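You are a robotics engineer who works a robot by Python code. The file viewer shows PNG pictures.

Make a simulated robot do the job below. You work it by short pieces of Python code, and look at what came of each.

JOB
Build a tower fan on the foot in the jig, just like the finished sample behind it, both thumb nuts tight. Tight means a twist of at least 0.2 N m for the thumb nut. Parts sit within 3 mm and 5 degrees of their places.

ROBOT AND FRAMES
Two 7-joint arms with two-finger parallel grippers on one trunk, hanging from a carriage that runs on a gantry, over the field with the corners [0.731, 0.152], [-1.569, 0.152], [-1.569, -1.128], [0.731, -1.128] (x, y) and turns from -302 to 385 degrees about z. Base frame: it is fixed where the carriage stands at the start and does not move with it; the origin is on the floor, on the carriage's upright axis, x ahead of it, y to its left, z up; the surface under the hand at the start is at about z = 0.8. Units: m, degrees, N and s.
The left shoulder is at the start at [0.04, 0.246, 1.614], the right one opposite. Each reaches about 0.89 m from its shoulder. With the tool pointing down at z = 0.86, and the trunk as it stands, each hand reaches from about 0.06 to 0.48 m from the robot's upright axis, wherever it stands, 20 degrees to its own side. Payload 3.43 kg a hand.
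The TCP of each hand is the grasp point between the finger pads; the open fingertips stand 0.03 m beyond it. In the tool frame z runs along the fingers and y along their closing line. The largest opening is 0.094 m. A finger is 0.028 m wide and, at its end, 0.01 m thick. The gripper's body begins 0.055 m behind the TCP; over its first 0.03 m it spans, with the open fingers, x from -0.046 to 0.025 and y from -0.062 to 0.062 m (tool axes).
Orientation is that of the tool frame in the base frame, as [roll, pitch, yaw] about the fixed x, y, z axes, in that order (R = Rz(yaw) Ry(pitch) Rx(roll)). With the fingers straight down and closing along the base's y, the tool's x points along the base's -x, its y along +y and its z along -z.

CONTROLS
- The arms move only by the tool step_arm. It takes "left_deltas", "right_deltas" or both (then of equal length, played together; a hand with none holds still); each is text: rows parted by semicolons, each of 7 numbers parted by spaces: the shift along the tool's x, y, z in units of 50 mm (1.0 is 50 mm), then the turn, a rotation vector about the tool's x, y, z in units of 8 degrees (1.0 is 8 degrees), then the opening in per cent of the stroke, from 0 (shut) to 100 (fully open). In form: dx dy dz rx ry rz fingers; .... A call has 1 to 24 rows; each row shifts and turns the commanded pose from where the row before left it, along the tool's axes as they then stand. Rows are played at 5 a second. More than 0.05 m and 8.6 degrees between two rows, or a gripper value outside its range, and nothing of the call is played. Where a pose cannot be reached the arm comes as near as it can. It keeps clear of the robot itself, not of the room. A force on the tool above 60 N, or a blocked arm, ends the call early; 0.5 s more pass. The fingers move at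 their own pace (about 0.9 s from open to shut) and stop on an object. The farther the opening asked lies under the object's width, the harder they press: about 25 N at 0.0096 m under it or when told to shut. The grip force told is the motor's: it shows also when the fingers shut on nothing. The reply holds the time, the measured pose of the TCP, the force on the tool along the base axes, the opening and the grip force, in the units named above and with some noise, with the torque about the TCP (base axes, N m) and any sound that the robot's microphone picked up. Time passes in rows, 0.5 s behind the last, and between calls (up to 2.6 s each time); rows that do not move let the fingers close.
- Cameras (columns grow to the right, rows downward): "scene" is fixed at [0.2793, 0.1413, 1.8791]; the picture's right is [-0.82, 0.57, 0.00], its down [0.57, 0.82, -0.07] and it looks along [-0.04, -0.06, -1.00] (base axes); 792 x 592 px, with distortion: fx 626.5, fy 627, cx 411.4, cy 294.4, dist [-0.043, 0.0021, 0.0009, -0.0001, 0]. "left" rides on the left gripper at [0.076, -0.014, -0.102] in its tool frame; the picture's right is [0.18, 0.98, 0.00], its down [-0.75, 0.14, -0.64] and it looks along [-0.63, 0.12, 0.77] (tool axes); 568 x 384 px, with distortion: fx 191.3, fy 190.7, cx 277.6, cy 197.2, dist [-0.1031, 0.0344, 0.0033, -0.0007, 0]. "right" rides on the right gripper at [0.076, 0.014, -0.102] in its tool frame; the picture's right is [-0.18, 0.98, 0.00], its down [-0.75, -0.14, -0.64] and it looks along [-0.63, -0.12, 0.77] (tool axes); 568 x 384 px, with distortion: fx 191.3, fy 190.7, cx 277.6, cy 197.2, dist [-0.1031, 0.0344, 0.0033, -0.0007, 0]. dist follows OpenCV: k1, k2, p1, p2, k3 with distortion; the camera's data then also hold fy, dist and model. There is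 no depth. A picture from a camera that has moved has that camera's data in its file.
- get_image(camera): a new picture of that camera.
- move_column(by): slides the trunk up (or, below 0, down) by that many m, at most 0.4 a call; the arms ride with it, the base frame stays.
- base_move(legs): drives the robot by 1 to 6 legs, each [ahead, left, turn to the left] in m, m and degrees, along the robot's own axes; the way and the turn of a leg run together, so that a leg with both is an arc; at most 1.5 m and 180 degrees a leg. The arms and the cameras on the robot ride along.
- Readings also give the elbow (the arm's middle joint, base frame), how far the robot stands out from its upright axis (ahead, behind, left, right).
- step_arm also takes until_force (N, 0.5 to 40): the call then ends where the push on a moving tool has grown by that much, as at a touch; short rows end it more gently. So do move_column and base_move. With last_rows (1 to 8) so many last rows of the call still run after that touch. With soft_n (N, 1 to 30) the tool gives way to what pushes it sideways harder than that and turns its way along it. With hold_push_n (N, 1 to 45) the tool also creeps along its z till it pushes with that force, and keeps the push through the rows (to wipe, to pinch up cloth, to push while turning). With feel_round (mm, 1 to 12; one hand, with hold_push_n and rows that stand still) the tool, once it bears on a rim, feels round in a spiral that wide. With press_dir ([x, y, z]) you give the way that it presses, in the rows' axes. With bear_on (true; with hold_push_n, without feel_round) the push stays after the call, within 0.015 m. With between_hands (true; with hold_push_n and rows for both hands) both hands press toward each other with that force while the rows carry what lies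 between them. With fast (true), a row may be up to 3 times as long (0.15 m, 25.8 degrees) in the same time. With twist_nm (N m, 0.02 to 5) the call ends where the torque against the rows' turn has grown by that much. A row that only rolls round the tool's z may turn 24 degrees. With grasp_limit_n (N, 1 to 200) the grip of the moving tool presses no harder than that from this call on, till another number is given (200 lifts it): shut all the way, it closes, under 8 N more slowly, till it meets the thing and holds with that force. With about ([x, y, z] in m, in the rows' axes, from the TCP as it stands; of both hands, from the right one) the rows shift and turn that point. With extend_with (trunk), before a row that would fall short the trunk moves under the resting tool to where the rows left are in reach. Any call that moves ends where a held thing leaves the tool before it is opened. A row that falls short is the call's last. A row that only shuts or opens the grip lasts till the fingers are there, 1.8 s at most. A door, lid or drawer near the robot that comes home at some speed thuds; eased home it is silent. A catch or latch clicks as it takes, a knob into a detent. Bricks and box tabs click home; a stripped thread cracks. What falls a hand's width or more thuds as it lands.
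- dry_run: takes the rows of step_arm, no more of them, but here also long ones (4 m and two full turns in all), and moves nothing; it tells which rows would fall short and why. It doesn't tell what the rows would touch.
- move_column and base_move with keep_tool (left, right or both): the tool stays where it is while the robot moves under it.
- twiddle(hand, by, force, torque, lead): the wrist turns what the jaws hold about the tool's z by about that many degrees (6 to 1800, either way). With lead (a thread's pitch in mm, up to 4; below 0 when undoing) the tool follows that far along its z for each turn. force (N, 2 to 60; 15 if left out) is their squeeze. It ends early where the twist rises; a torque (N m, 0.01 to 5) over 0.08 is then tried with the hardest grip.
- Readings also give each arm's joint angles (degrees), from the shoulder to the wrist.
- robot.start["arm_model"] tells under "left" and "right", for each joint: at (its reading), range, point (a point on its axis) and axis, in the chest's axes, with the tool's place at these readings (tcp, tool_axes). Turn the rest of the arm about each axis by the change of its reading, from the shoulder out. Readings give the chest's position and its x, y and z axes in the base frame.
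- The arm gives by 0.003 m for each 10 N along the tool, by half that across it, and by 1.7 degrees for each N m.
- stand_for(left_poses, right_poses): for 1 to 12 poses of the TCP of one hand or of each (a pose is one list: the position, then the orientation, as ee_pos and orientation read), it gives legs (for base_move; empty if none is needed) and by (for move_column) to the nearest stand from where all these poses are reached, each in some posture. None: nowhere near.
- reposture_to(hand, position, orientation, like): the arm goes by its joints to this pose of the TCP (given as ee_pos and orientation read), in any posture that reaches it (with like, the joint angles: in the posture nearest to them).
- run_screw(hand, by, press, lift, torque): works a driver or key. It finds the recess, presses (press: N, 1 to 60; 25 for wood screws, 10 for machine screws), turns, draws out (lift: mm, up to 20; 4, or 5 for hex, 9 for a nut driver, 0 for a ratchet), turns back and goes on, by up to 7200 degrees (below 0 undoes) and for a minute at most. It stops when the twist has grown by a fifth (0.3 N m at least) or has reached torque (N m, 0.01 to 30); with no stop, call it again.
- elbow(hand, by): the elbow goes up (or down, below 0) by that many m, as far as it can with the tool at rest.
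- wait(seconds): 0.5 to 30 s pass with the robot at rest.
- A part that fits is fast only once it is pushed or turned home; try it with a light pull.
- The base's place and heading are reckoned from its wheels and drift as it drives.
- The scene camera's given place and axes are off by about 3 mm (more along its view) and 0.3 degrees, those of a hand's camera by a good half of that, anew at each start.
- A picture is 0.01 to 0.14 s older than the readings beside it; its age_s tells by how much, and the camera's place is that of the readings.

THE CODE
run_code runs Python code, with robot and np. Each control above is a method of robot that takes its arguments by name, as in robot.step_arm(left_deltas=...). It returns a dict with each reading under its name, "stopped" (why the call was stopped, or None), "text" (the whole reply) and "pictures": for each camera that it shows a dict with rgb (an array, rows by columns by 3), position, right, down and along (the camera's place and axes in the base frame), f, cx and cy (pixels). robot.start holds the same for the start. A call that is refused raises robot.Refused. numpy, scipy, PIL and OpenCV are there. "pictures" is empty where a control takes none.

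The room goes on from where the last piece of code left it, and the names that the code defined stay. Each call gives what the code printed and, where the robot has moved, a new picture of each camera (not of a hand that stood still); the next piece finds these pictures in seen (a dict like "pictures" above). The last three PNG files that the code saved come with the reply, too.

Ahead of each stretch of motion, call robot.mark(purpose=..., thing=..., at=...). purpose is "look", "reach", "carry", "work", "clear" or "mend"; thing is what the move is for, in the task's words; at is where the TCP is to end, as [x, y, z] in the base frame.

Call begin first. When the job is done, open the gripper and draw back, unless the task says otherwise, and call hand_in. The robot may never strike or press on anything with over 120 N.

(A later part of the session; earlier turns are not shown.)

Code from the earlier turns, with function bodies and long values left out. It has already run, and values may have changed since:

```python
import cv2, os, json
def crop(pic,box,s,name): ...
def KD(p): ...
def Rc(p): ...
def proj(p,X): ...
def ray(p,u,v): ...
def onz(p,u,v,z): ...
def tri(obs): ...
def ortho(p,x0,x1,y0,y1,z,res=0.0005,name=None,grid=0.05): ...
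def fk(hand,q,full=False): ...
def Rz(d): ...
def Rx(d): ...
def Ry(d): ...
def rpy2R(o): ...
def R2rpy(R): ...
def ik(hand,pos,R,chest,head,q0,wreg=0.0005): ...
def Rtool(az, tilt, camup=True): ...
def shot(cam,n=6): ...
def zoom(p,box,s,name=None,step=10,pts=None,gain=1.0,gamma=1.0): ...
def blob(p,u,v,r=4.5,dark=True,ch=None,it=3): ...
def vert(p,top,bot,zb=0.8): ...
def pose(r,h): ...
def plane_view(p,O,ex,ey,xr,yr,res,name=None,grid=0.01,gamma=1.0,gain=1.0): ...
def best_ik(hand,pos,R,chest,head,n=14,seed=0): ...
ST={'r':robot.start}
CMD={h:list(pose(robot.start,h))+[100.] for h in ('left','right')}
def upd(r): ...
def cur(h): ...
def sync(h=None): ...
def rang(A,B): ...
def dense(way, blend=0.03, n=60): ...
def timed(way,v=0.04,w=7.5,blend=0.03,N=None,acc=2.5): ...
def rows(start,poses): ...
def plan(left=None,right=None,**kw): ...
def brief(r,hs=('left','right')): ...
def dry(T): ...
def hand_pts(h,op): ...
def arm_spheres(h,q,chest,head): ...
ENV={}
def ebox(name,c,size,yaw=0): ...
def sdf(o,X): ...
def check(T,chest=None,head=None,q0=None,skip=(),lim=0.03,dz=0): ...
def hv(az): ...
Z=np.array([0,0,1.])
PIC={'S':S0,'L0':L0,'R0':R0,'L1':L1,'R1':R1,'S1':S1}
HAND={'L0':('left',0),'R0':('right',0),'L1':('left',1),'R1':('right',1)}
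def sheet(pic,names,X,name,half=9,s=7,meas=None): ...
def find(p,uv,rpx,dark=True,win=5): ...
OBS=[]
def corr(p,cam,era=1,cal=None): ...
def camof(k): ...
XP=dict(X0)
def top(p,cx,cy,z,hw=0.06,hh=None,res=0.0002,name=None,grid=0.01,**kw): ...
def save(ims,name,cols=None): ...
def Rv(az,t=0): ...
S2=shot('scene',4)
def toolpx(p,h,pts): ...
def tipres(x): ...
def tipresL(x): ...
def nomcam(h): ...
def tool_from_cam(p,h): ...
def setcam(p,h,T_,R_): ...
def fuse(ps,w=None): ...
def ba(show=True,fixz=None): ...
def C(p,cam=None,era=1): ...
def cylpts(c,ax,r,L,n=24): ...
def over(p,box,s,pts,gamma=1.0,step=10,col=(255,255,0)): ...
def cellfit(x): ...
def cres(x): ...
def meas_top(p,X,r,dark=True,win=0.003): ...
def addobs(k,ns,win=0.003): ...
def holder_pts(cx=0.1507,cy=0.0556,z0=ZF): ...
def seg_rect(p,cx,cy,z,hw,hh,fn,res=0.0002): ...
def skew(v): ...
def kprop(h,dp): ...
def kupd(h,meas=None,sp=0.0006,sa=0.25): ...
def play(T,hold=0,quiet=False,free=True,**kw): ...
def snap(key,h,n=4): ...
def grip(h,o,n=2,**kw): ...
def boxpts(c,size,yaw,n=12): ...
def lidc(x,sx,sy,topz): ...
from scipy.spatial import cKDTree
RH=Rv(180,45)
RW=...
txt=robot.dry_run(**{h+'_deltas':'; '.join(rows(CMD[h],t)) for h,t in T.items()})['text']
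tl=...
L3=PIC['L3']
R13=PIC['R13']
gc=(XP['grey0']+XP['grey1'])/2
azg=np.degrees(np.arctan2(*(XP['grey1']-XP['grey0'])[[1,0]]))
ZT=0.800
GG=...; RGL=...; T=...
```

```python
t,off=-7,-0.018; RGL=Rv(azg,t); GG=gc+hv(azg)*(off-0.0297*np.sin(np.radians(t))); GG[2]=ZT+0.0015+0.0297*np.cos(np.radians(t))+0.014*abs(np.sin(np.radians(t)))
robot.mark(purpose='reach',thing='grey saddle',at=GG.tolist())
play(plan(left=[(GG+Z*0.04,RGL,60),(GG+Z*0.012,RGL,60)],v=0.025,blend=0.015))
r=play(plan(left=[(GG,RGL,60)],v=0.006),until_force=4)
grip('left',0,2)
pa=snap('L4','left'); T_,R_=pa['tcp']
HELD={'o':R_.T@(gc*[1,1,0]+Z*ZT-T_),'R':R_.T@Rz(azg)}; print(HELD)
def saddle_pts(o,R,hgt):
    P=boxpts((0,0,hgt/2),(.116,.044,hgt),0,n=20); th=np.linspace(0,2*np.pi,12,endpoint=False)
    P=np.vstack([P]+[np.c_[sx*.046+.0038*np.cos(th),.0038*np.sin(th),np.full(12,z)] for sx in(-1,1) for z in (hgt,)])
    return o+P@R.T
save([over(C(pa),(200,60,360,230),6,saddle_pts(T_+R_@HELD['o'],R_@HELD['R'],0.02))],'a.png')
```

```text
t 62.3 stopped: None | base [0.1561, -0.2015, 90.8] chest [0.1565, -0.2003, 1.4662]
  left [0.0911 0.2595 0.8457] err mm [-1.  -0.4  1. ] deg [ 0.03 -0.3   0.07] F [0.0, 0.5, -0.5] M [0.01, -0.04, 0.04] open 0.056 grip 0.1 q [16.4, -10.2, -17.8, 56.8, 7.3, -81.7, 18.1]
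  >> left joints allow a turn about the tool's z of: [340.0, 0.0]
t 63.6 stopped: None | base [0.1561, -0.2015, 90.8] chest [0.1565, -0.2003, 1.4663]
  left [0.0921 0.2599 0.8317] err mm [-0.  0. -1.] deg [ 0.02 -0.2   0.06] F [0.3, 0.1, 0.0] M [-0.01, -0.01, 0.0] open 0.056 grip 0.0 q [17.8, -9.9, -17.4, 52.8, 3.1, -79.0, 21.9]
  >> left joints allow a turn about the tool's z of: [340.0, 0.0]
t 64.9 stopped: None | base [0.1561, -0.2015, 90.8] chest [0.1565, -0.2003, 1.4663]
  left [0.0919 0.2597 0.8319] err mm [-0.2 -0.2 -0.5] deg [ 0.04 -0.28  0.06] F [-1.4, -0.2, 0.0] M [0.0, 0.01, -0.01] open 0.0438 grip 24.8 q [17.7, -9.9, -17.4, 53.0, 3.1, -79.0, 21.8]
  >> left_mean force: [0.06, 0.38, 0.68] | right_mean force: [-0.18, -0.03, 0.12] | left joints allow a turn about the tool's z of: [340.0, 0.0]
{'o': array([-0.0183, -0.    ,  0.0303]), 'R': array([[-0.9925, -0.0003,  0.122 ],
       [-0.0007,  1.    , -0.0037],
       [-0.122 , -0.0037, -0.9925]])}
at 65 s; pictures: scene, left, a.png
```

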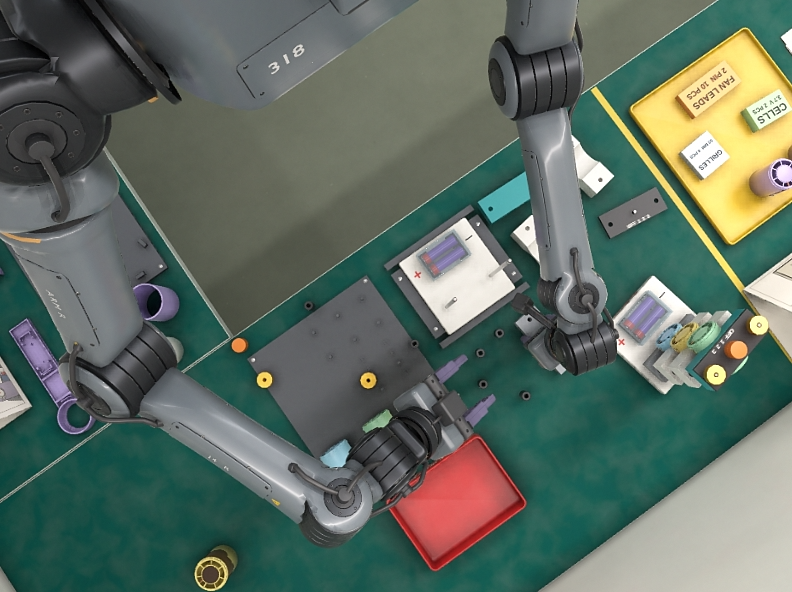

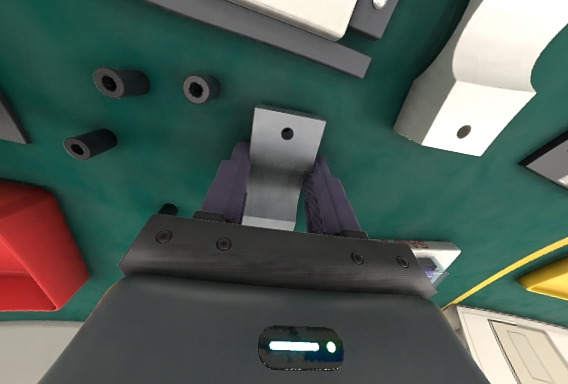

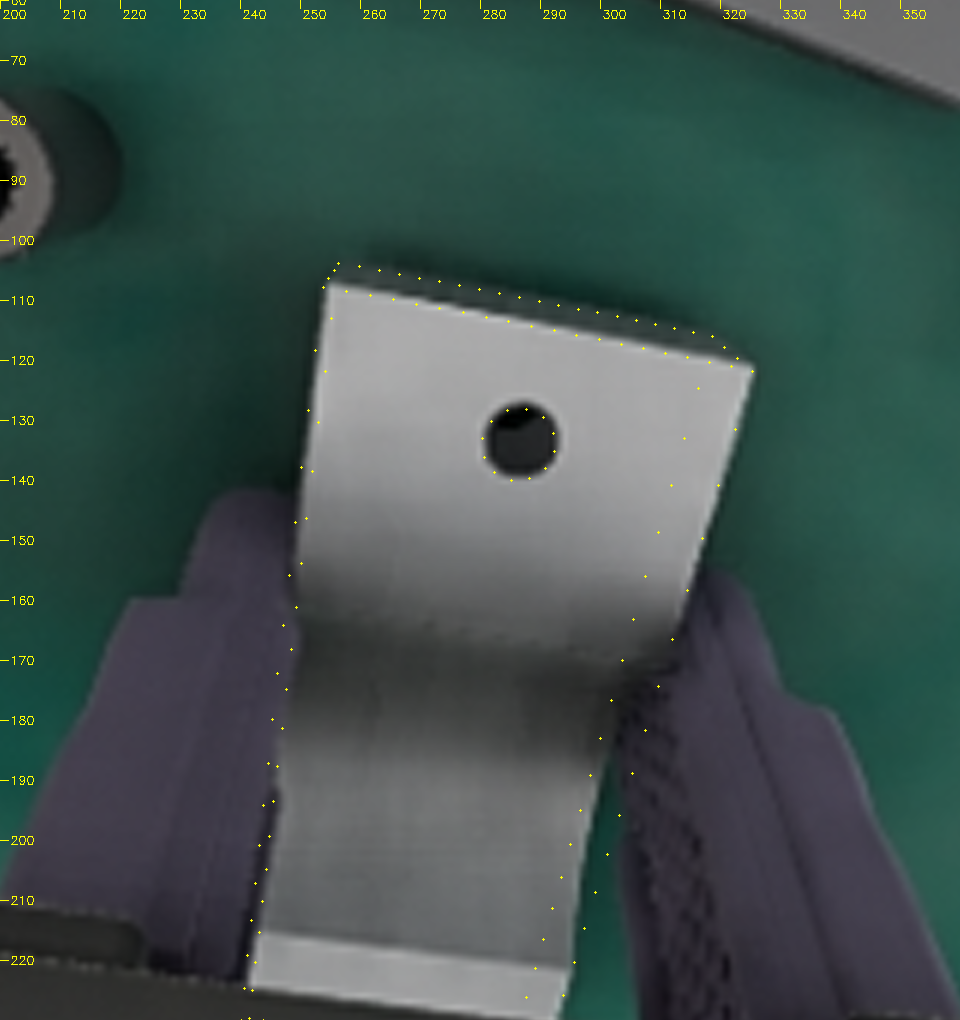

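```python
HC=np.array([0.125,0.24,0.95]); RLh=Rv(0,-7); HL=HC-RLh@HELD['o']
T=plan(left=[(GG+Z*0.06,RGL,0),(HL+np.array([-0.008,0.025,-0.015]),Rv(40,-7),0),(HL,RLh,0)],blend=0.025,v=0.03,w=7)
check(T,skip=('grey','table')); dry(T)
robot.mark(purpose='carry',thing='grey saddle',at=HL.tolist())
play(T)
pa=snap('L5','left'); pb=snap('R14','right'); S5=shot('scene',4); T_,R_=pa['tcp']; pts=saddle_pts(T_+R_@HELD['o'],R_@HELD['R'],0.02)
print(T_+R_@HELD['o'],R2rpy(R_@HELD['R']))
save([over(C(pa),(220,90,340,230),5,pts),over(C(pb),(220,110,340,210),7,pts),over(C(S5),(470,320,580,420),6,pts)],'a.png',2)
```

```text
left 18 rows, ik err mm 0.0 q end [12, -7, -21, 85, -38, -105, -31] near: ['j5-rodL 26mm@0', 'fore-rodL 27mm@0']
left 18 rows; dry: every row is in reach
t 71.5 stopped: None | base [0.1561, -0.2015, 90.8] chest [0.1559, -0.2009, 1.4661]
  left [0.1103 0.2404 0.9814] err mm [-0.2  0.4 -0.9] deg [ 0.2  -0.   -0.12] F [0.5, -0.7, -0.9] M [0.02, 0.0, -0.01] open 0.0438 grip 25.0 q [74.9, 6.3, -110.0, 77.5, -72.5, -12.5, 72.2]
  >> left joints allow a turn about the tool's z of: [260.0, -100.0]
[0.1249 0.2402 0.9493] [ 0.3348  0.0175 -0.117 ]
at 72 s; pictures: scene, left, a.png
```

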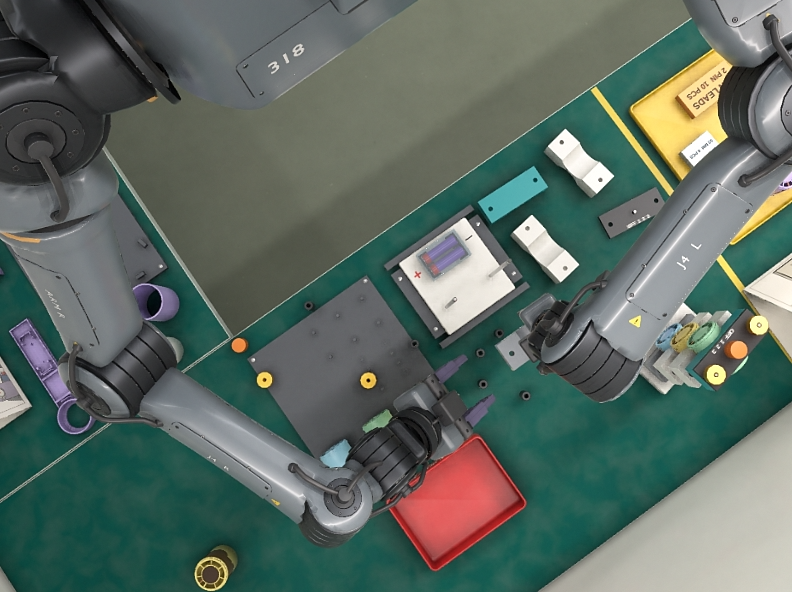

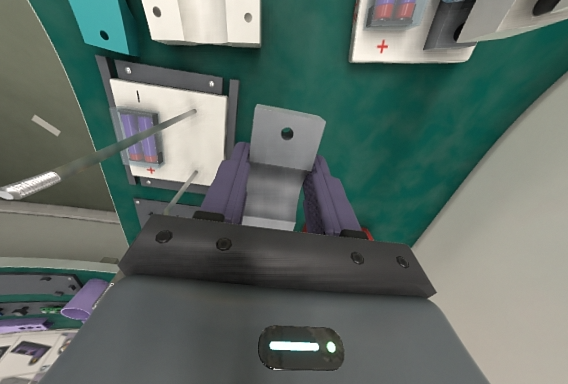

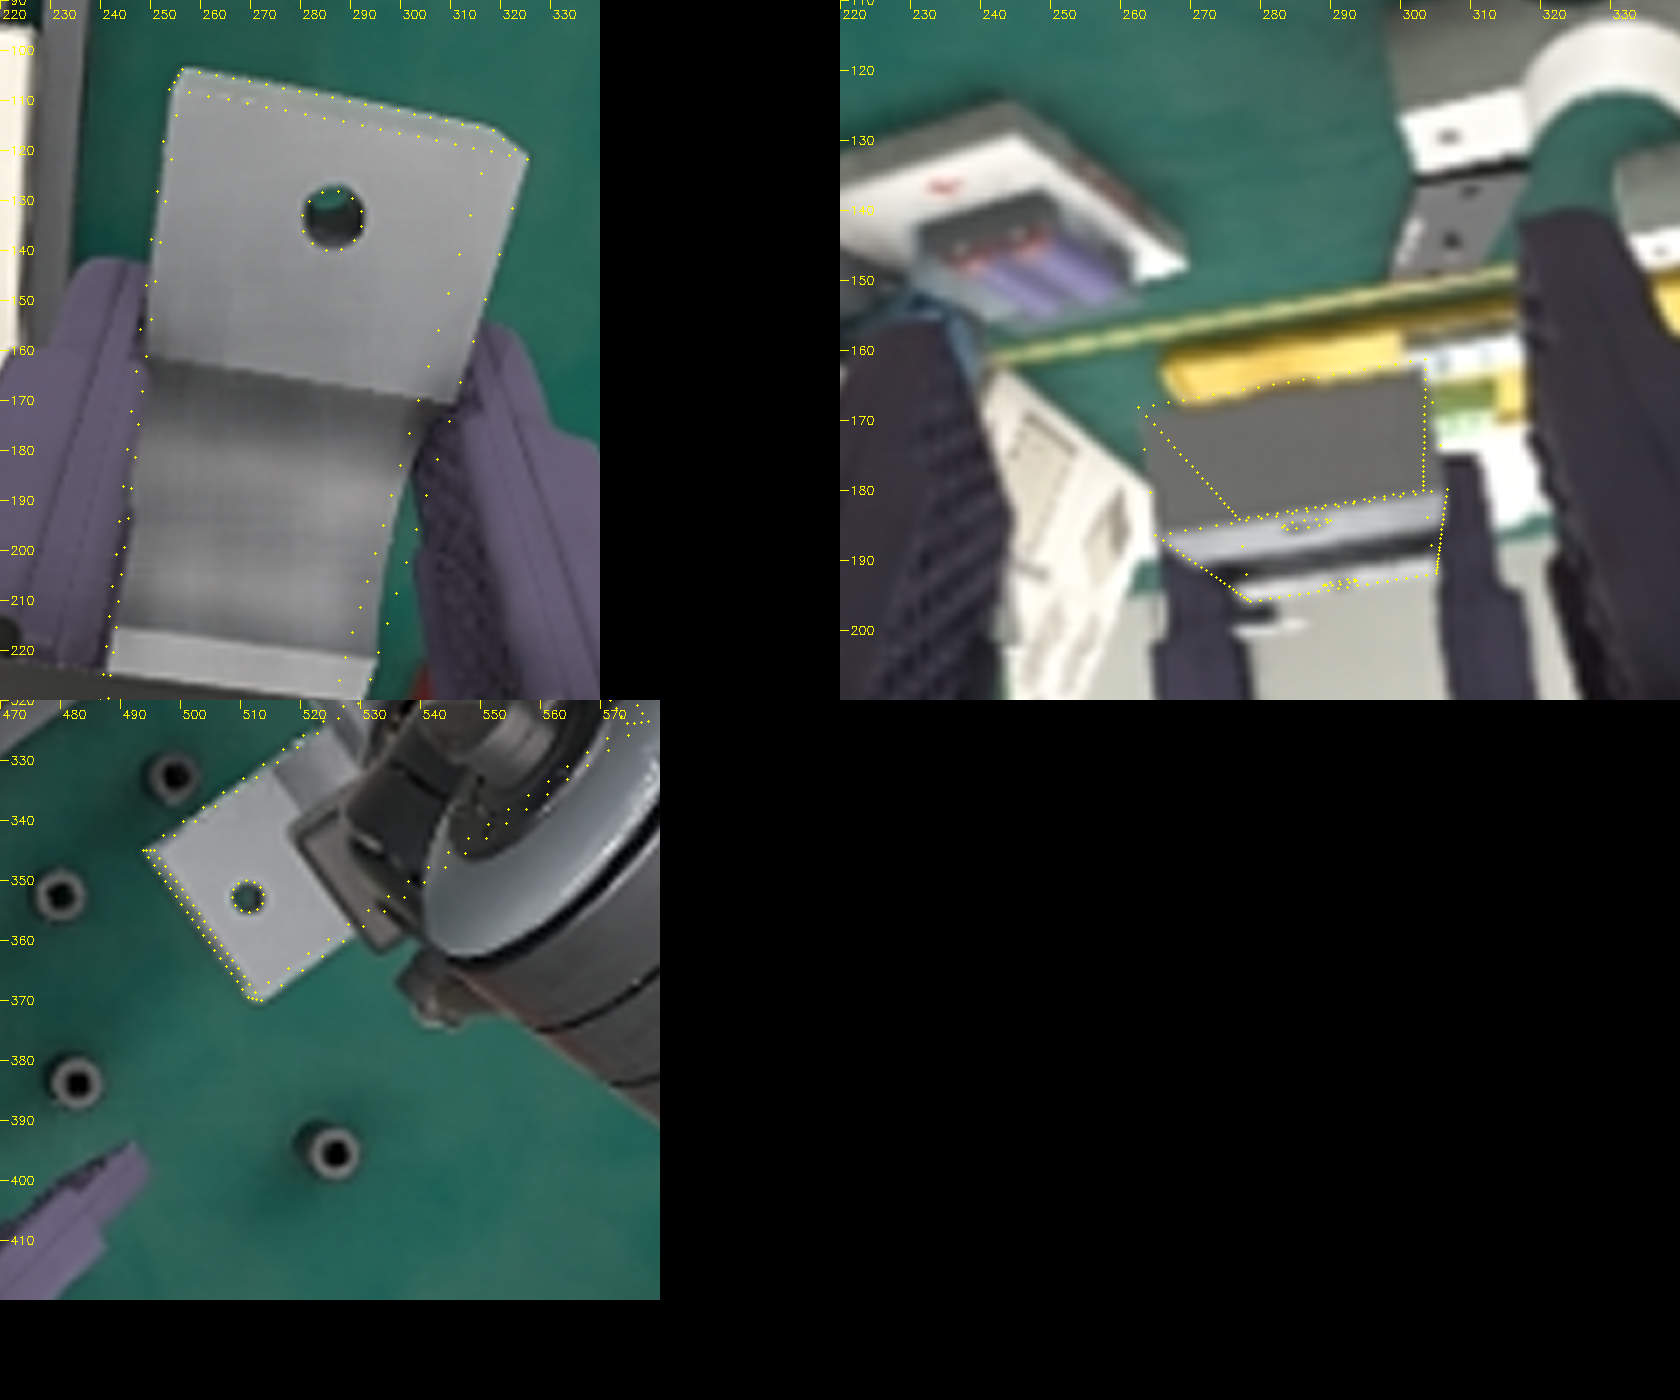

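```python
so=T_+R_@HELD['o']; sR=R_@HELD['R']
HR=so+hv(0)*(0.046+0.0113-0.001)+Z*(0.002+0.031)
T=plan(right=[(HR,RH,62)],v=0.02); dry(T); print(ST['r']['left_elbow'],ST['r']['right_elbow'])
robot.mark(purpose='reach',thing='grey saddle',at=HR.tolist())
r=play(T)
pb=snap(None,'right'); pts=saddle_pts(so,sR,0.02)
save([over(C(pb),(210,110,350,220),7,pts),over(C(shot('scene',3)),(470,320,580,420),6,pts)],'a.png',2)
```

```text
right 6 rows; dry: every row is in reach
[-0.1021, 0.1593, 1.3631] [0.5534, -0.02, 1.1927]
t 73.2 stopped: None | base [0.1561, -0.2015, 90.8] chest [0.1559, -0.2009, 1.4661]
  right [0.1809 0.2395 0.9821] err mm [-0.3 -0.7 -0.2] deg [-0.21 -0.1   0.01] F [-0.4, -0.6, -0.2] M [0.0, -0.03, 0.04] open 0.0589 grip 0.1 q [23.0, 22.2, -35.7, 82.2, -68.4, -17.1, 15.4]
  >> right joints allow a turn about the tool's z of: [160.0, -240.0]
at 73 s; pictures: scene, right, a.png
```

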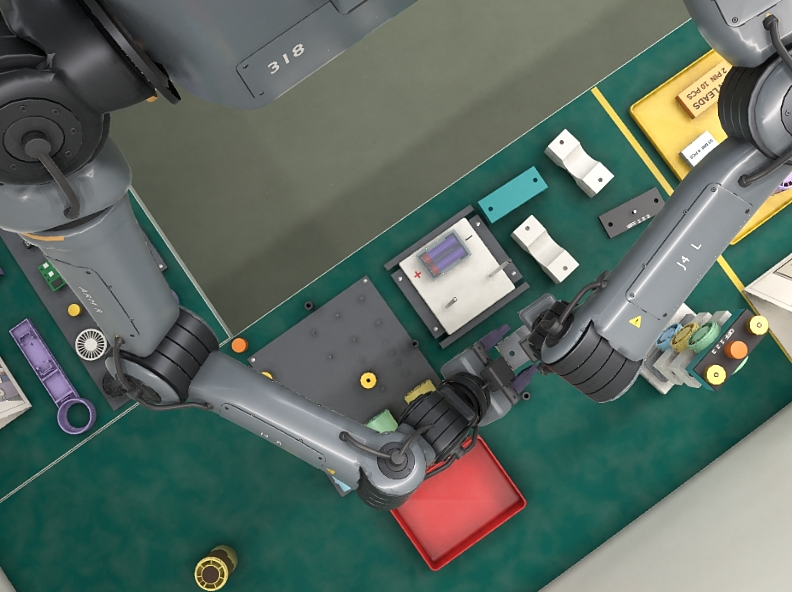

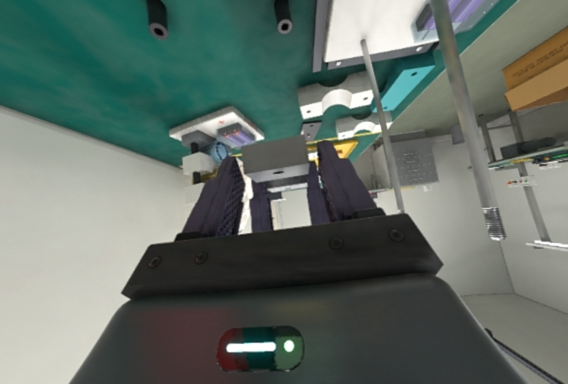

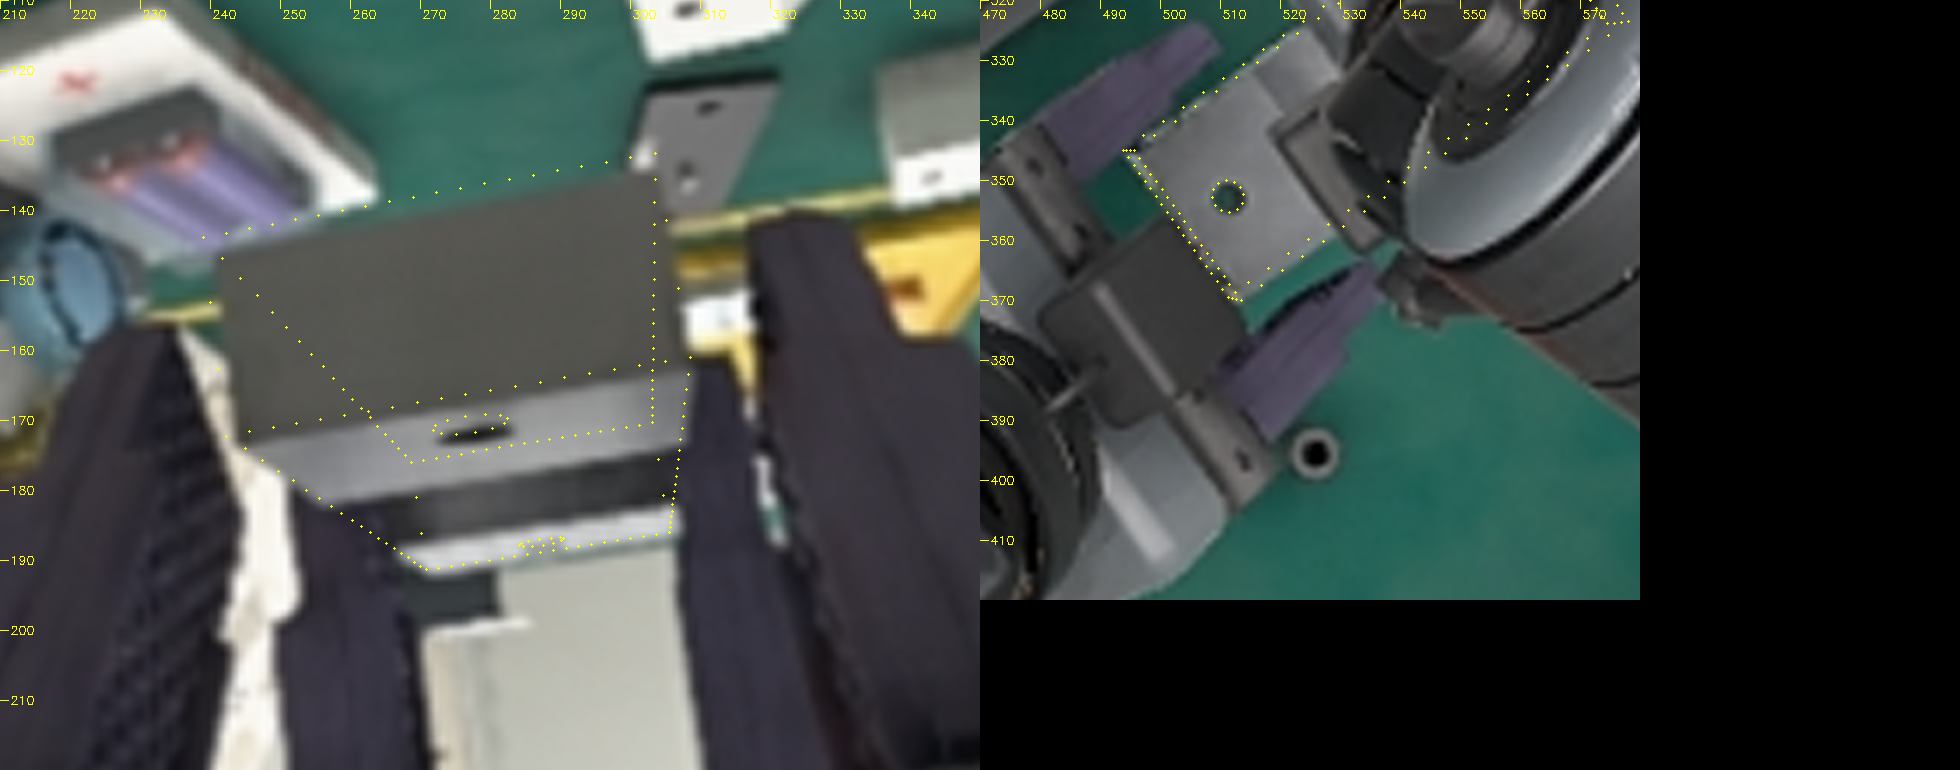

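```python
HR=CMD['right'][0]+np.array([0,-0.0004,0.0012])
play({'right':[(HR,CMD['right'][1],55),(HR,CMD['right'][1],0),(HR,CMD['right'][1],0)]})
print(ST['r']['left_ft_force'],ST['r']['left_moment'])
if 0.04<ST['r']['right_opening']<0.047 and ST['r']['right_grasp_force']>20:
    robot.mark(purpose='clear',thing='grey saddle',at=CMD['left'][0].tolist())
    grip('left',64,2)
pb=snap('R15','right'); pa=snap('L6','left'); S6=shot('scene',4)
save([over(C(pb),(210,110,350,220),6,pts),over(C(pa),(220,90,340,230),5,pts)],'a.png',2)
save([zoom(pb,(465,190,525,255),10,gamma=0.8),zoom(pa,(0,160,80,215),10)],'b.png')
```

```text
t 74.4 stopped: None | base [0.1561, -0.2015, 90.8] chest [0.1559, -0.2009, 1.4661]
  right [0.1814 0.2396 0.983 ] err mm [ 0.4  0.1 -0.4] deg [-0.12 -0.09 -0.07] F [0.7, 1.0, -0.2] M [-0.04, -0.03, -0.03] open 0.0433 grip 25.1 q [22.9, 22.2, -35.7, 82.5, -68.4, -17.1, 15.6]
  >> left_mean force: [0.07, -0.33, -0.54] | right_mean force: [-0.25, 0.27, 0.01] | right joints allow a turn about the tool's z of: [160.0, -240.0]
[-0.6, -0.3, -1.7] [0.03, 0.02, 0.01]
t 75.6 stopped: None | base [0.1561, -0.2015, 90.8] chest [0.1559, -0.2009, 1.4661]
  left [0.1102 0.2404 0.9814] err mm [-0.2  0.2 -0.5] deg [ 0.08 -0.01  0.  ] F [0.5, 0.6, -0.2] M [0.01, 0.02, 0.02] open 0.0604 grip 0.1 q [74.9, 6.3, -110.0, 77.5, -72.5, -12.4, 72.2]
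  >> left_mean force: [0.03, -0.1, 0.08] | right_mean force: [0.09, 0.12, 0.05] | left joints allow a turn about the tool's z of: [260.0, -100.0]
at 76 s; pictures: scene, right, left, a.png, b.png
```

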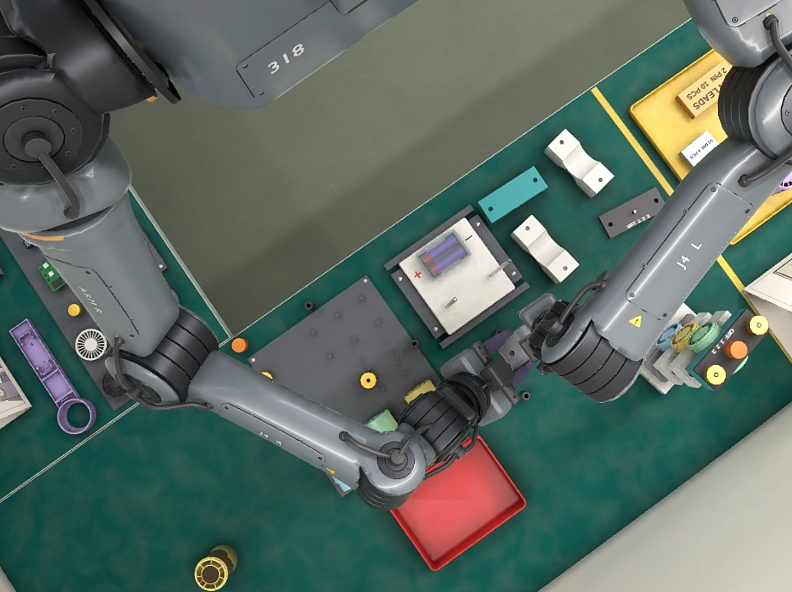

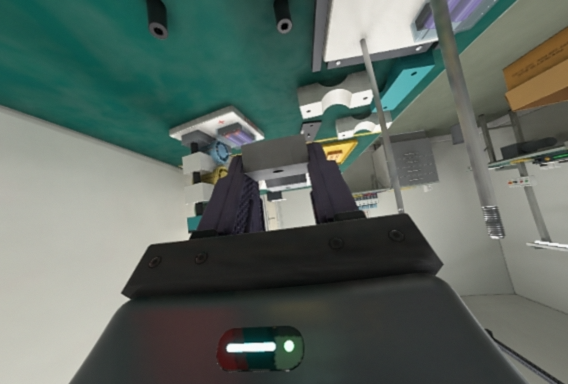

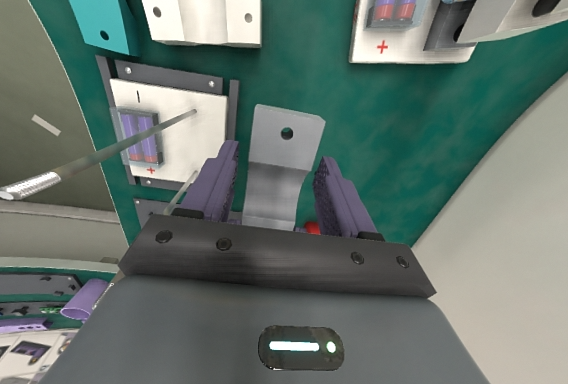

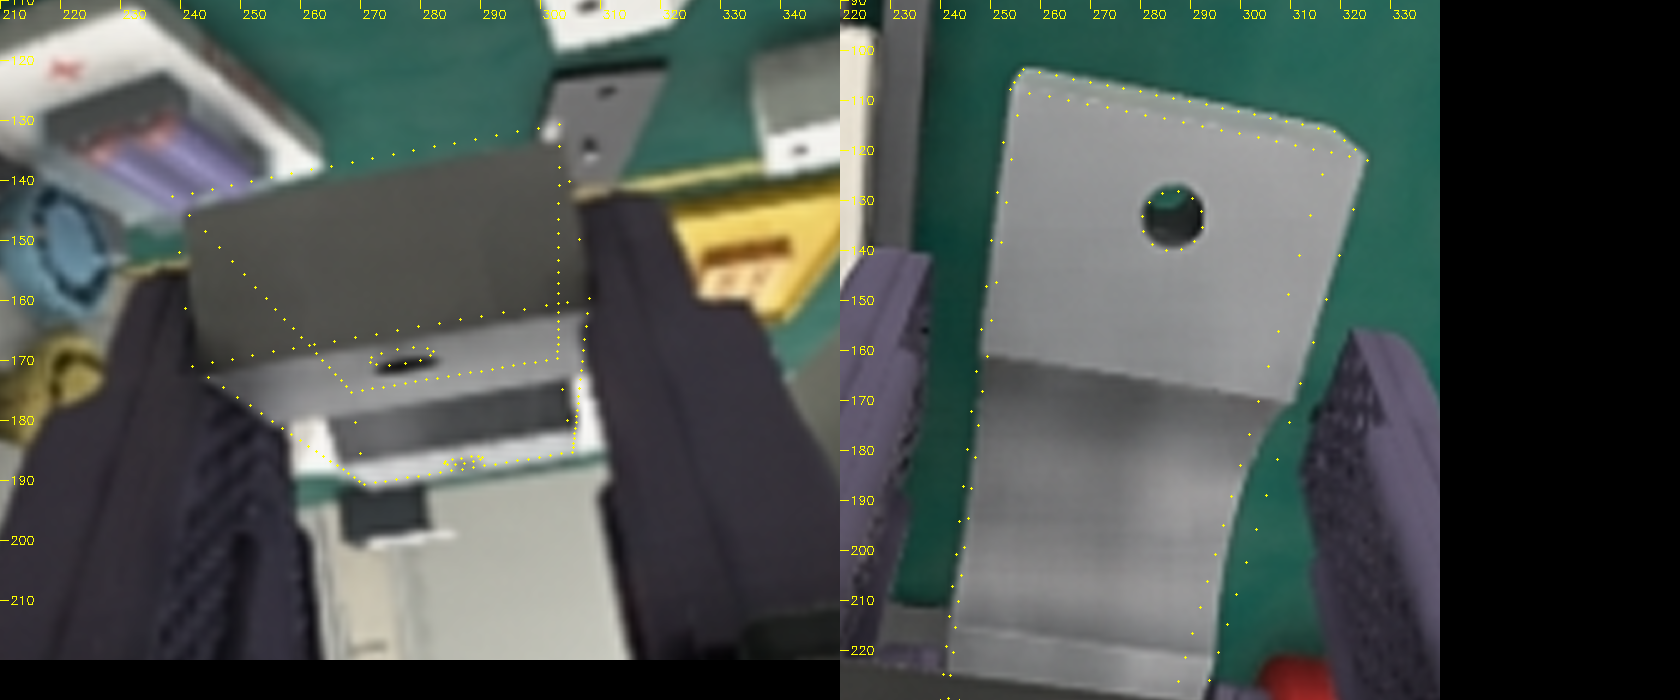

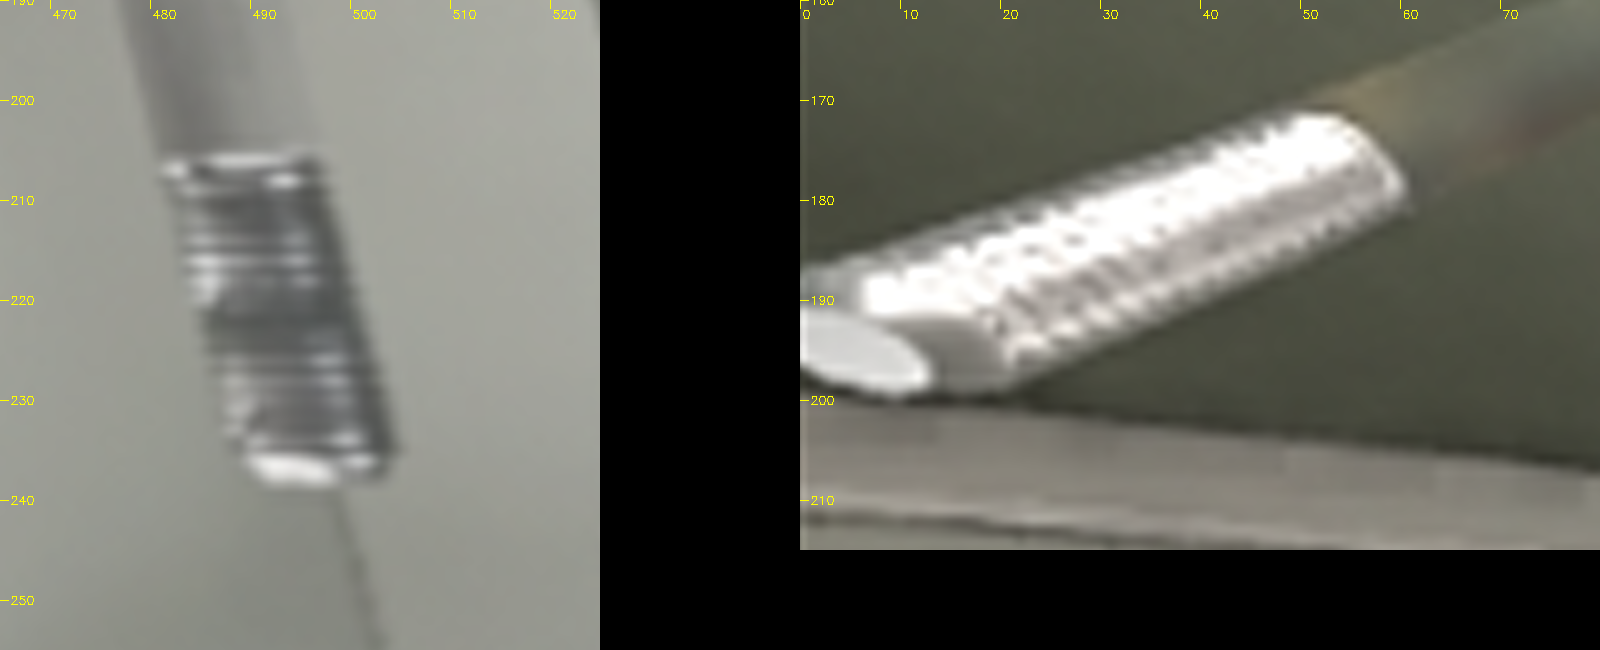

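```python
tl=addobs('L5','js2 js3 teal0 whiteB0 whiteB1'.split())+addobs('R15','sp0 sp3'.split()); ba(0)
ROD={'L':np.array([0.1046,0.1297]),'R':np.array([0.1966,0.1297])}
def rodstrip(p,xy,z0,z1,res=0.0001,zres=0.0005,hw=0.007):
    v=np.r_[xy,0]-p['position']; v[2]=0; v/=np.linalg.norm(v); n=np.array([v[1],-v[0],0])
    ss=np.arange(-hw,hw+res/2,res); zs=np.arange(z1,z0,-zres); A,B=np.meshgrid(ss,zs)
    uv=proj(p,np.r_[xy,0]+A.ravel()[:,None]*n+B.ravel()[:,None]*Z).astype(np.float32)
    im=cv2.remap(p.get('rgbf',p['rgb']).astype(np.float32),uv[:,0].reshape(A.shape),uv[:,1].reshape(A.shape),cv2.INTER_CUBIC)
    return im,n,ss,zs
def rodmeas(p,xy,z0,z1):
    im,n,ss,zs=rodstrip(p,xy,z0,z1); g=np.linalg.norm(np.gradient(im,axis=1),axis=2); g=g/(g.max(1,keepdims=True)+1e-6); g=g.mean(0)
    e=[]
    for lo,hi in((-0.0048,-0.0014),(0.0014,0.0048)):
        m=(ss>lo)&(ss<hi); w=g[m]; j=np.argmax(w); k=slice(max(0,j-5),j+6); ww=(w[k]-w[k].min())+1e-9; e.append((ss[m][k]*ww).sum()/ww.sum())
    return (e[0]+e[1])/2,e[1]-e[0],n
tiles=[]
views=[('R4','L'),('R4','R'),('R5','L'),('R5','R'),('R6','L'),('R13','L'),('R13','R'),('R15','L'),('R15','R'),('L5','L'),('L5','R'),('L2','L'),('L2','R'),('L1','L'),('L1','R'),('R1','R'),('R12','L'),('R12','R')]
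for k,rn in views:
    im,n,ss,zs=rodstrip(C(PIC[k],HAND[k][0]),ROD[rn],0.81,1.04,res=0.0002,zres=0.00025); im=np.ascontiguousarray(np.clip(im,0,255).astype(np.uint8))
    for c in(20,50): im[::6,c]=(255,0,255)
    cv2.putText(im,k+rn,(1,12),0,0.4,(255,255,0),1)
    for z in np.arange(0.82,1.04,0.01): cv2.putText(im,'%d'%round(z*100),(0,int((1.04-z)/0.00025)+3),0,0.28,(255,255,0),1)
    tiles.append(im)
save(tiles,'a.png')
```

```text
at 76 s; pictures: a.png
```

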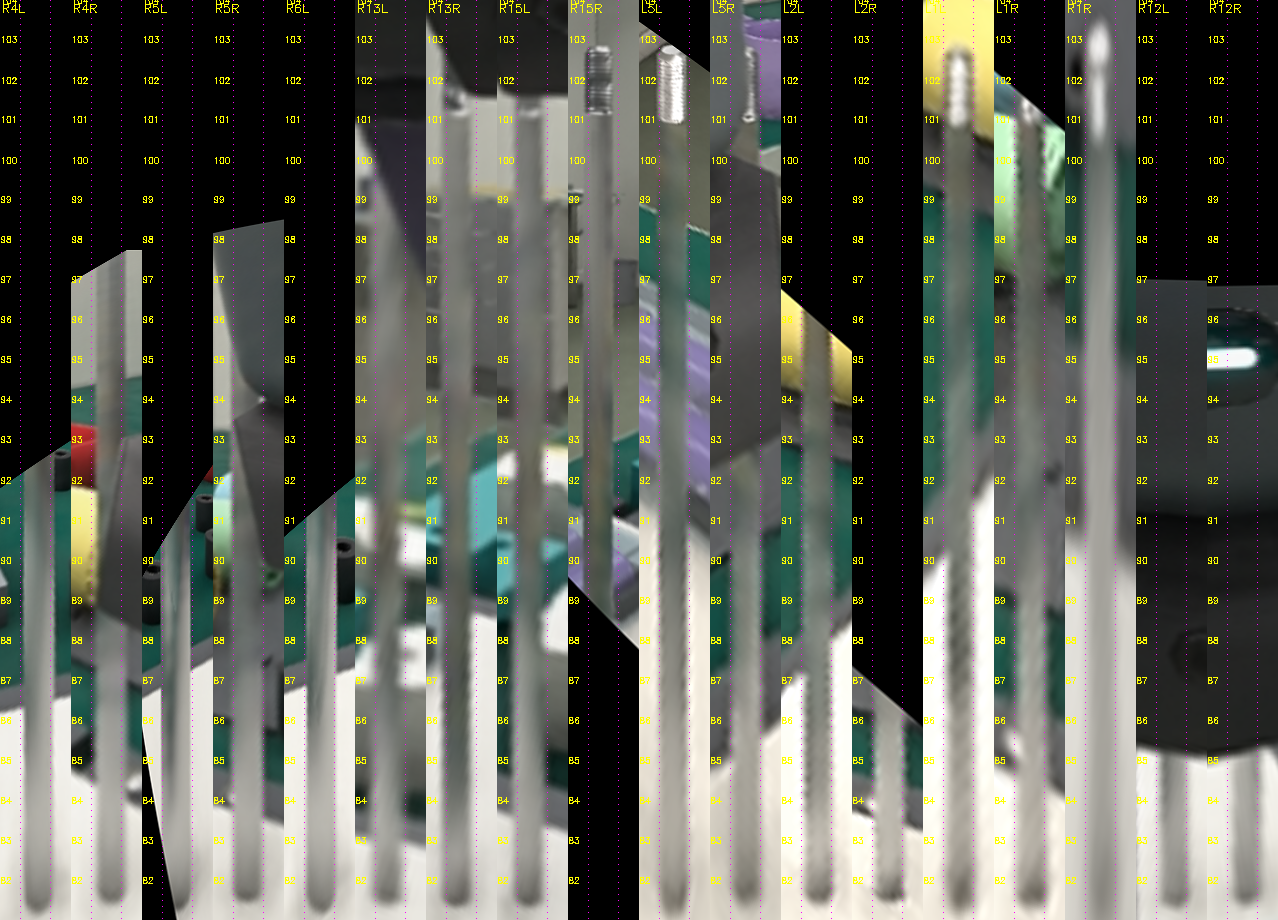

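```python
bands=[('R4','L',.822,.86),('R4','R',.822,.835),('R4','R',.895,.97),('R5','L',.83,.865),('R5','R',.82,.84),('R6','L',.822,.865),('R13','L',.82,.832),('R13','R',.822,.88),('R13','R',.992,1.008),('R15','L',.82,.835),('R15','L',.992,1.008),('R15','R',.90,.94),('R15','R',.98,1.008),
 ('L5','L',.825,.885),('L5','L',.98,1.008),('L5','R',.822,.85),('L2','L',.822,.865),('L2','R',.82,.832),('L1','L',.822,.89),('L1','R',.822,.84),('R1','R',.91,.99),('R12','L',.822,.848),('R12','R',.822,.848)]
A=[];b=[]
for k,rn,z0,z1 in bands:
    c,w,n=rodmeas(C(PIC[k],HAND[k][0]),ROD[rn],z0,z1); print(k,rn,z0,'off %.2f width %.1f'%(c*1000,w*1000),n[:2].round(2))
    row=np.zeros(4); i=0 if rn=='L' else 2; row[i:i+2]=n[:2]; A.append(row); b.append(c)
A=np.array(A); b=np.array(b)
x=np.linalg.lstsq(np.vstack([A,[[5,0,-5,0]]]),np.r_[b,0],rcond=None)[0]; print(x*1000,((A@x-b)*1000).round(1))
print(ROD['L']+x[:2],ROD['R']+x[2:])
Sc=C(S2)
save([top(Sc,0.1046,0.1297,1.028,0.012,res=0.00004,grid=0.002),top(Sc,0.1966,0.1297,1.028,0.012,res=0.00004,grid=0.002)],'a.png')
```

```text
R4 L 0.822 off 0.60 width 5.9 [ 0.96 -0.27]
R4 R 0.822 off 0.93 width 5.8 [ 0.62 -0.78]
R4 R 0.895 off 0.85 width 5.8 [ 0.62 -0.78]
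R5 L 0.83 off -0.37 width 5.9 [ 0.83 -0.55]
R5 R 0.82 off -0.19 width 5.9 [ 0.42 -0.91]
R6 L 0.822 off 0.32 width 5.8 [ 0.93 -0.36]
R13 L 0.82 off -0.69 width 6.1 [-0.33  0.94]
R13 R 0.822 off -1.04 width 5.7 [-0.47  0.88]
R13 R 0.992 off -1.12 width 5.7 [-0.47  0.88]
R15 L 0.82 off -0.84 width 5.9 [-0.44  0.9 ]
R15 L 0.992 off -0.73 width 5.8 [-0.44  0.9 ]
R15 R 0.9 off -1.09 width 6.0 [-0.67  0.74]
R15 R 0.98 off -1.12 width 5.8 [-0.67  0.74]
L5 L 0.825 off -0.23 width 5.7 [-0.87 -0.5 ]
L5 L 0.98 off -0.45 width 6.0 [-0.87 -0.5 ]
L5 R 0.822 off 0.23 width 5.8 [-0.55 -0.84]
L2 L 0.822 off 0.34 width 5.6 [ 0.54 -0.84]
L2 R 0.82 off 0.44 width 5.8 [ 0.42 -0.91]
L1 L 0.822 off 0.44 width 5.4 [ 0.54 -0.84]
L1 R 0.822 off 0.51 width 6.2 [ 0.42 -0.91]
R1 R 0.91 off -0.06 width 6.2 [ 0.14 -0.99]
R12 L 0.822 off 0.54 width 5.6 [0.98 0.21]
R12 R 0.822 off 0.92 width 5.7 [ 0.93 -0.38]
[ 0.5195 -0.2623  0.545  -0.4842] [-0.  -0.2 -0.1  0.9  0.9  0.3  0.3  0.4  0.4  0.4  0.3  0.4  0.4 -0.1  0.1 -0.1  0.2  0.2  0.1  0.2  0.6 -0.1 -0.2]
[0.1051 0.1294] [0.1971 0.1292]
at 76 s; pictures: a.png
```

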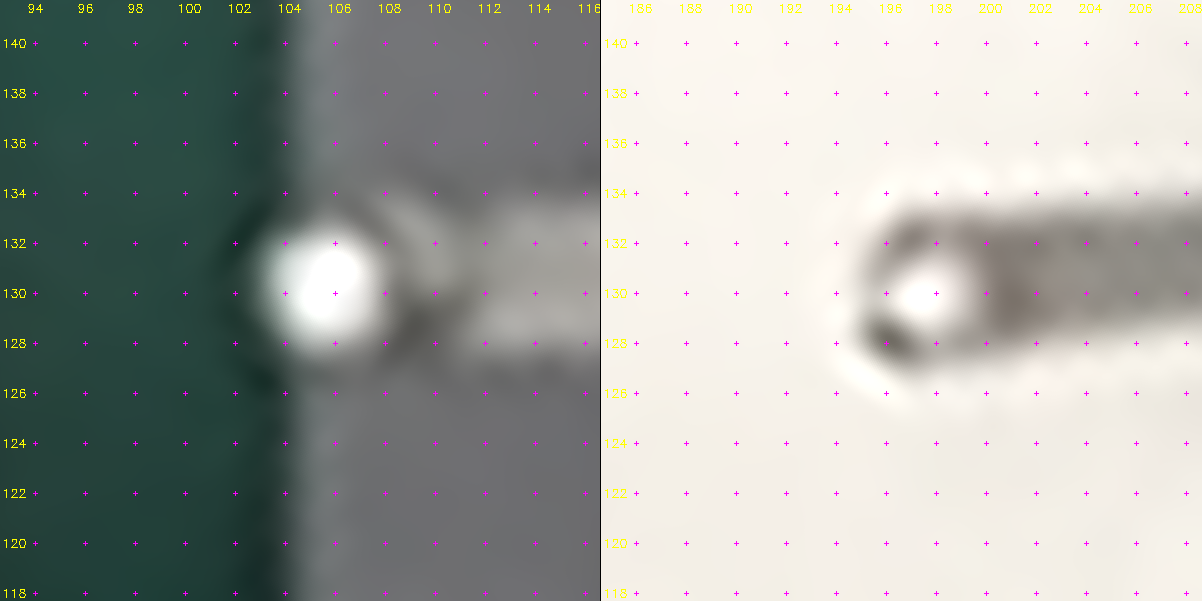

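```python
ROD={'L':np.array([0.1051,0.1294]),'R':np.array([0.1971,0.1292])}; ZTIP=1.028; ZF=0.816
RODS={'L':np.array([0.1055,0.1303]),'R':np.array([0.1975,0.1301])}  # as the scene camera has them at the tips
for k in 'LR': ebox('rod'+k,np.r_[ROD[k],(ZF+ZTIP)/2],(.006,.006,ZTIP-ZF))
ENV.pop('grey',None); ebox('jig',(0.151,0.097,0.808),(.185,.178,.016))
HOLD={}
_hp=hand_pts
def hand_pts2(h,op):
    d=_hp(h,op if h not in HOLD else max(op,HOLD[h][1]))
    if h in HOLD: d['held']=HOLD[h][0]
    return d
hand_pts=hand_pts2
T_,R_=PIC['R15']['tcp']; HR_={'o':R_.T@(so+Z*0.0005-T_),'R':R_.T@sR}; print(HR_)
HOLD['right']=(saddle_pts(HR_['o'],HR_['R'],0.02),46)
RC=np.r_[(ROD['L']+ROD['R'])/2,0]; Rs=Rz(-0.12)@HR_['R'].T; print(R2rpy(Rs),R2rpy(RH))
Gup=RC+Z*(ZTIP+0.006)-Rs@HR_['o']
pl_=CMD['left'][0]; pr_=CMD['right'][0]
TL=plan(left=[(pl_+np.array([-0.025,0,0.035]),None,64),((0.0,0.215,1.015),Rv(30,10),90),((-0.06,0.17,0.985),Rv(97,45),100)],blend=0.03,w=7)['left']
TR=plan(right=[(np.r_[pr_[0]+0.012,pr_[1]-0.005,Gup[2]+0.018],Rs,0),(Gup+Z*0.018,Rs,0),(Gup,Rs,0)],blend=[0.035,0.012],v=0.03)['right']
def sync_rows(**tr):
    # tr: hand=(delay, poses)
    n=max(d+len(t) for d,t in tr.values())
    return {h:[tuple(CMD[h])]*d+t+[t[-1]]*(n-d-len(t)) for h,(d,t) in tr.items()}
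T=sync_rows(left=(0,TL),right=(5,TR)); check(T)
def dry2(T):
    n=len(next(iter(T.values()))); k=int(np.ceil(n/24))
    t=robot.dry_run(**{h+'_deltas':'; '.join(rows(CMD[h],t[::-1][::k][::-1])) for h,t in T.items()})['text']; print(n,'rows, dry:',t); return 'every row' in t
dry2(T)
```

```text
{'o': array([-0.0163, -0.0008,  0.0634]), 'R': array([[ 0.708 , -0.0043, -0.7062],
       [ 0.002 , -1.    ,  0.0081],
       [-0.7062, -0.0071, -0.7079]])}
[179.3447  44.9281  -0.4694] [180.  45.  -0.]
left 19 rows, ik err mm 0.0 q end [63, 43, -139, 118, 51, -71, 81] near: []
right 19 rows, ik err mm 0.0 q end [10, 33, -28, 117, -76, -20, 36] near: ['held-rodL 11mm@13', 'held-rodR 11mm@13', 'finger-rodR 20mm@13']
19 rows, dry: every row is in reach
at 76 s; pictures: scene
```

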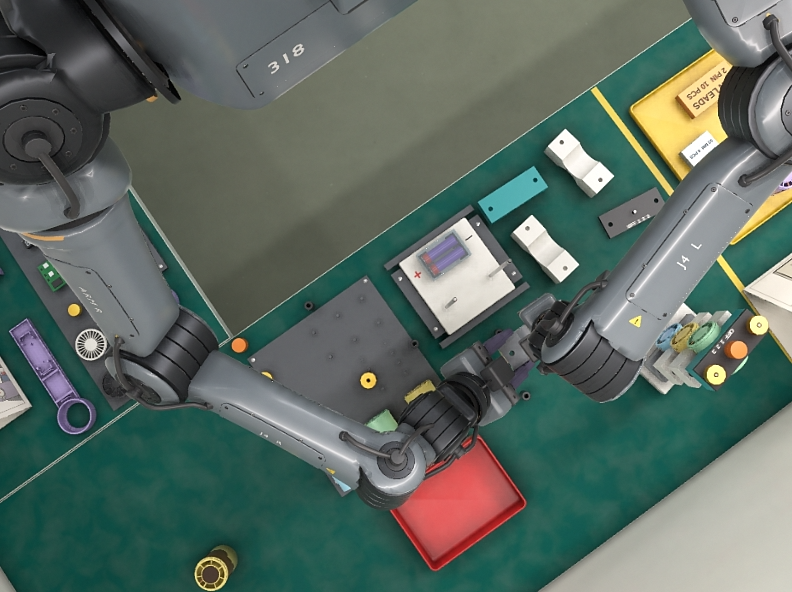

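```python
HR_={'o':HR_['o']*[1,0,1],'R':RH.T.copy()}; HOLD['right']=(saddle_pts(HR_['o'],HR_['R'],0.02),46)
Rs=Rz(-0.12)@RH; Gup=RC+Z*(ZTIP+0.006)-Rs@HR_['o']
TR=plan(right=[(np.r_[pr_[0]+0.012,pr_[1]-0.005,Gup[2]+0.018],Rs,0),(Gup+Z*0.018,Rs,0),(Gup,Rs,0)],blend=[0.035,0.012],v=0.03)['right']
T=sync_rows(left=(0,TL),right=(5,TR))
robot.mark(purpose='carry',thing='grey saddle',at=Gup.tolist())
play(T)
pb=snap('R16','right'); pa=snap('L7','left'); S7=shot('scene',6)
T_,R_=pb['tcp']; so=T_+R_@HR_['o']; sR=R_@HR_['R']; print(so,R2rpy(sR)); pts=saddle_pts(so,sR,0.02)
rp=np.vstack([cylpts(np.r_[ROD[k],ZTIP-0.008],(0,0,1),0.003,0.016,12) for k in 'LR'])
save([over(C(pb),(225,90,335,200),8,np.vstack([pts,rp])),top(C(S7),0.151,0.13,so[2]+0.02,0.07,0.04)],'a.png')
zoom(pa,(170,60,390,250),6,'b.png')
def scene_holes(S,z,names='LR',r=0.0038):
    out={}
    for k in names:
        m=meas_top(C(S),np.r_[RODS[k],z],r,True,0.003); out[k]=m[0][:2]-RODS[k]; print('scene hole',k,'off mm',np.round(out[k]*1000,2),'dia %.1f'%(m[1]*1000))
    return out
scene_holes(S7,so[2]+0.02)
```

```text
t 79.9 stopped: None | base [0.1561, -0.2015, 90.8] chest [0.156, -0.2007, 1.4652]
  left [-0.0604  0.1701  0.984 ] err mm [-0.4  0.1 -1. ] deg [-0.22  0.12 -0.06] F [0.0, -0.2, 0.1] M [0.02, -0.05, 0.03] open 0.0936 grip 0.0 q [55.4, 46.8, -130.6, 118.2, 54.3, -69.2, 71.1]
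  right [0.2075 0.1308 1.0666] err mm [ 0.1  1.6 -0.7] deg [-0.21 -0.1   0.13] F [-0.6, -0.4, -1.1] M [-0.01, -0.05, 0.05] open 0.0433 grip 24.6 q [17.5, 42.1, -41.7, 119.0, -64.0, -15.5, 39.5]
  >> left joints allow a turn about the tool's z of: [270.0, -180.0] | right joints allow a turn about the tool's z of: [130.0, -220.0]
[0.1512 0.1301 1.0335] [-0.1544 -0.0682 -0.0435]
scene hole L off mm [-1.21 -0.26] dia 7.7
scene hole R off mm [-0.35 -0.17] dia 4.8
at 80 s; pictures: scene, right, left, a.png, b.png
```

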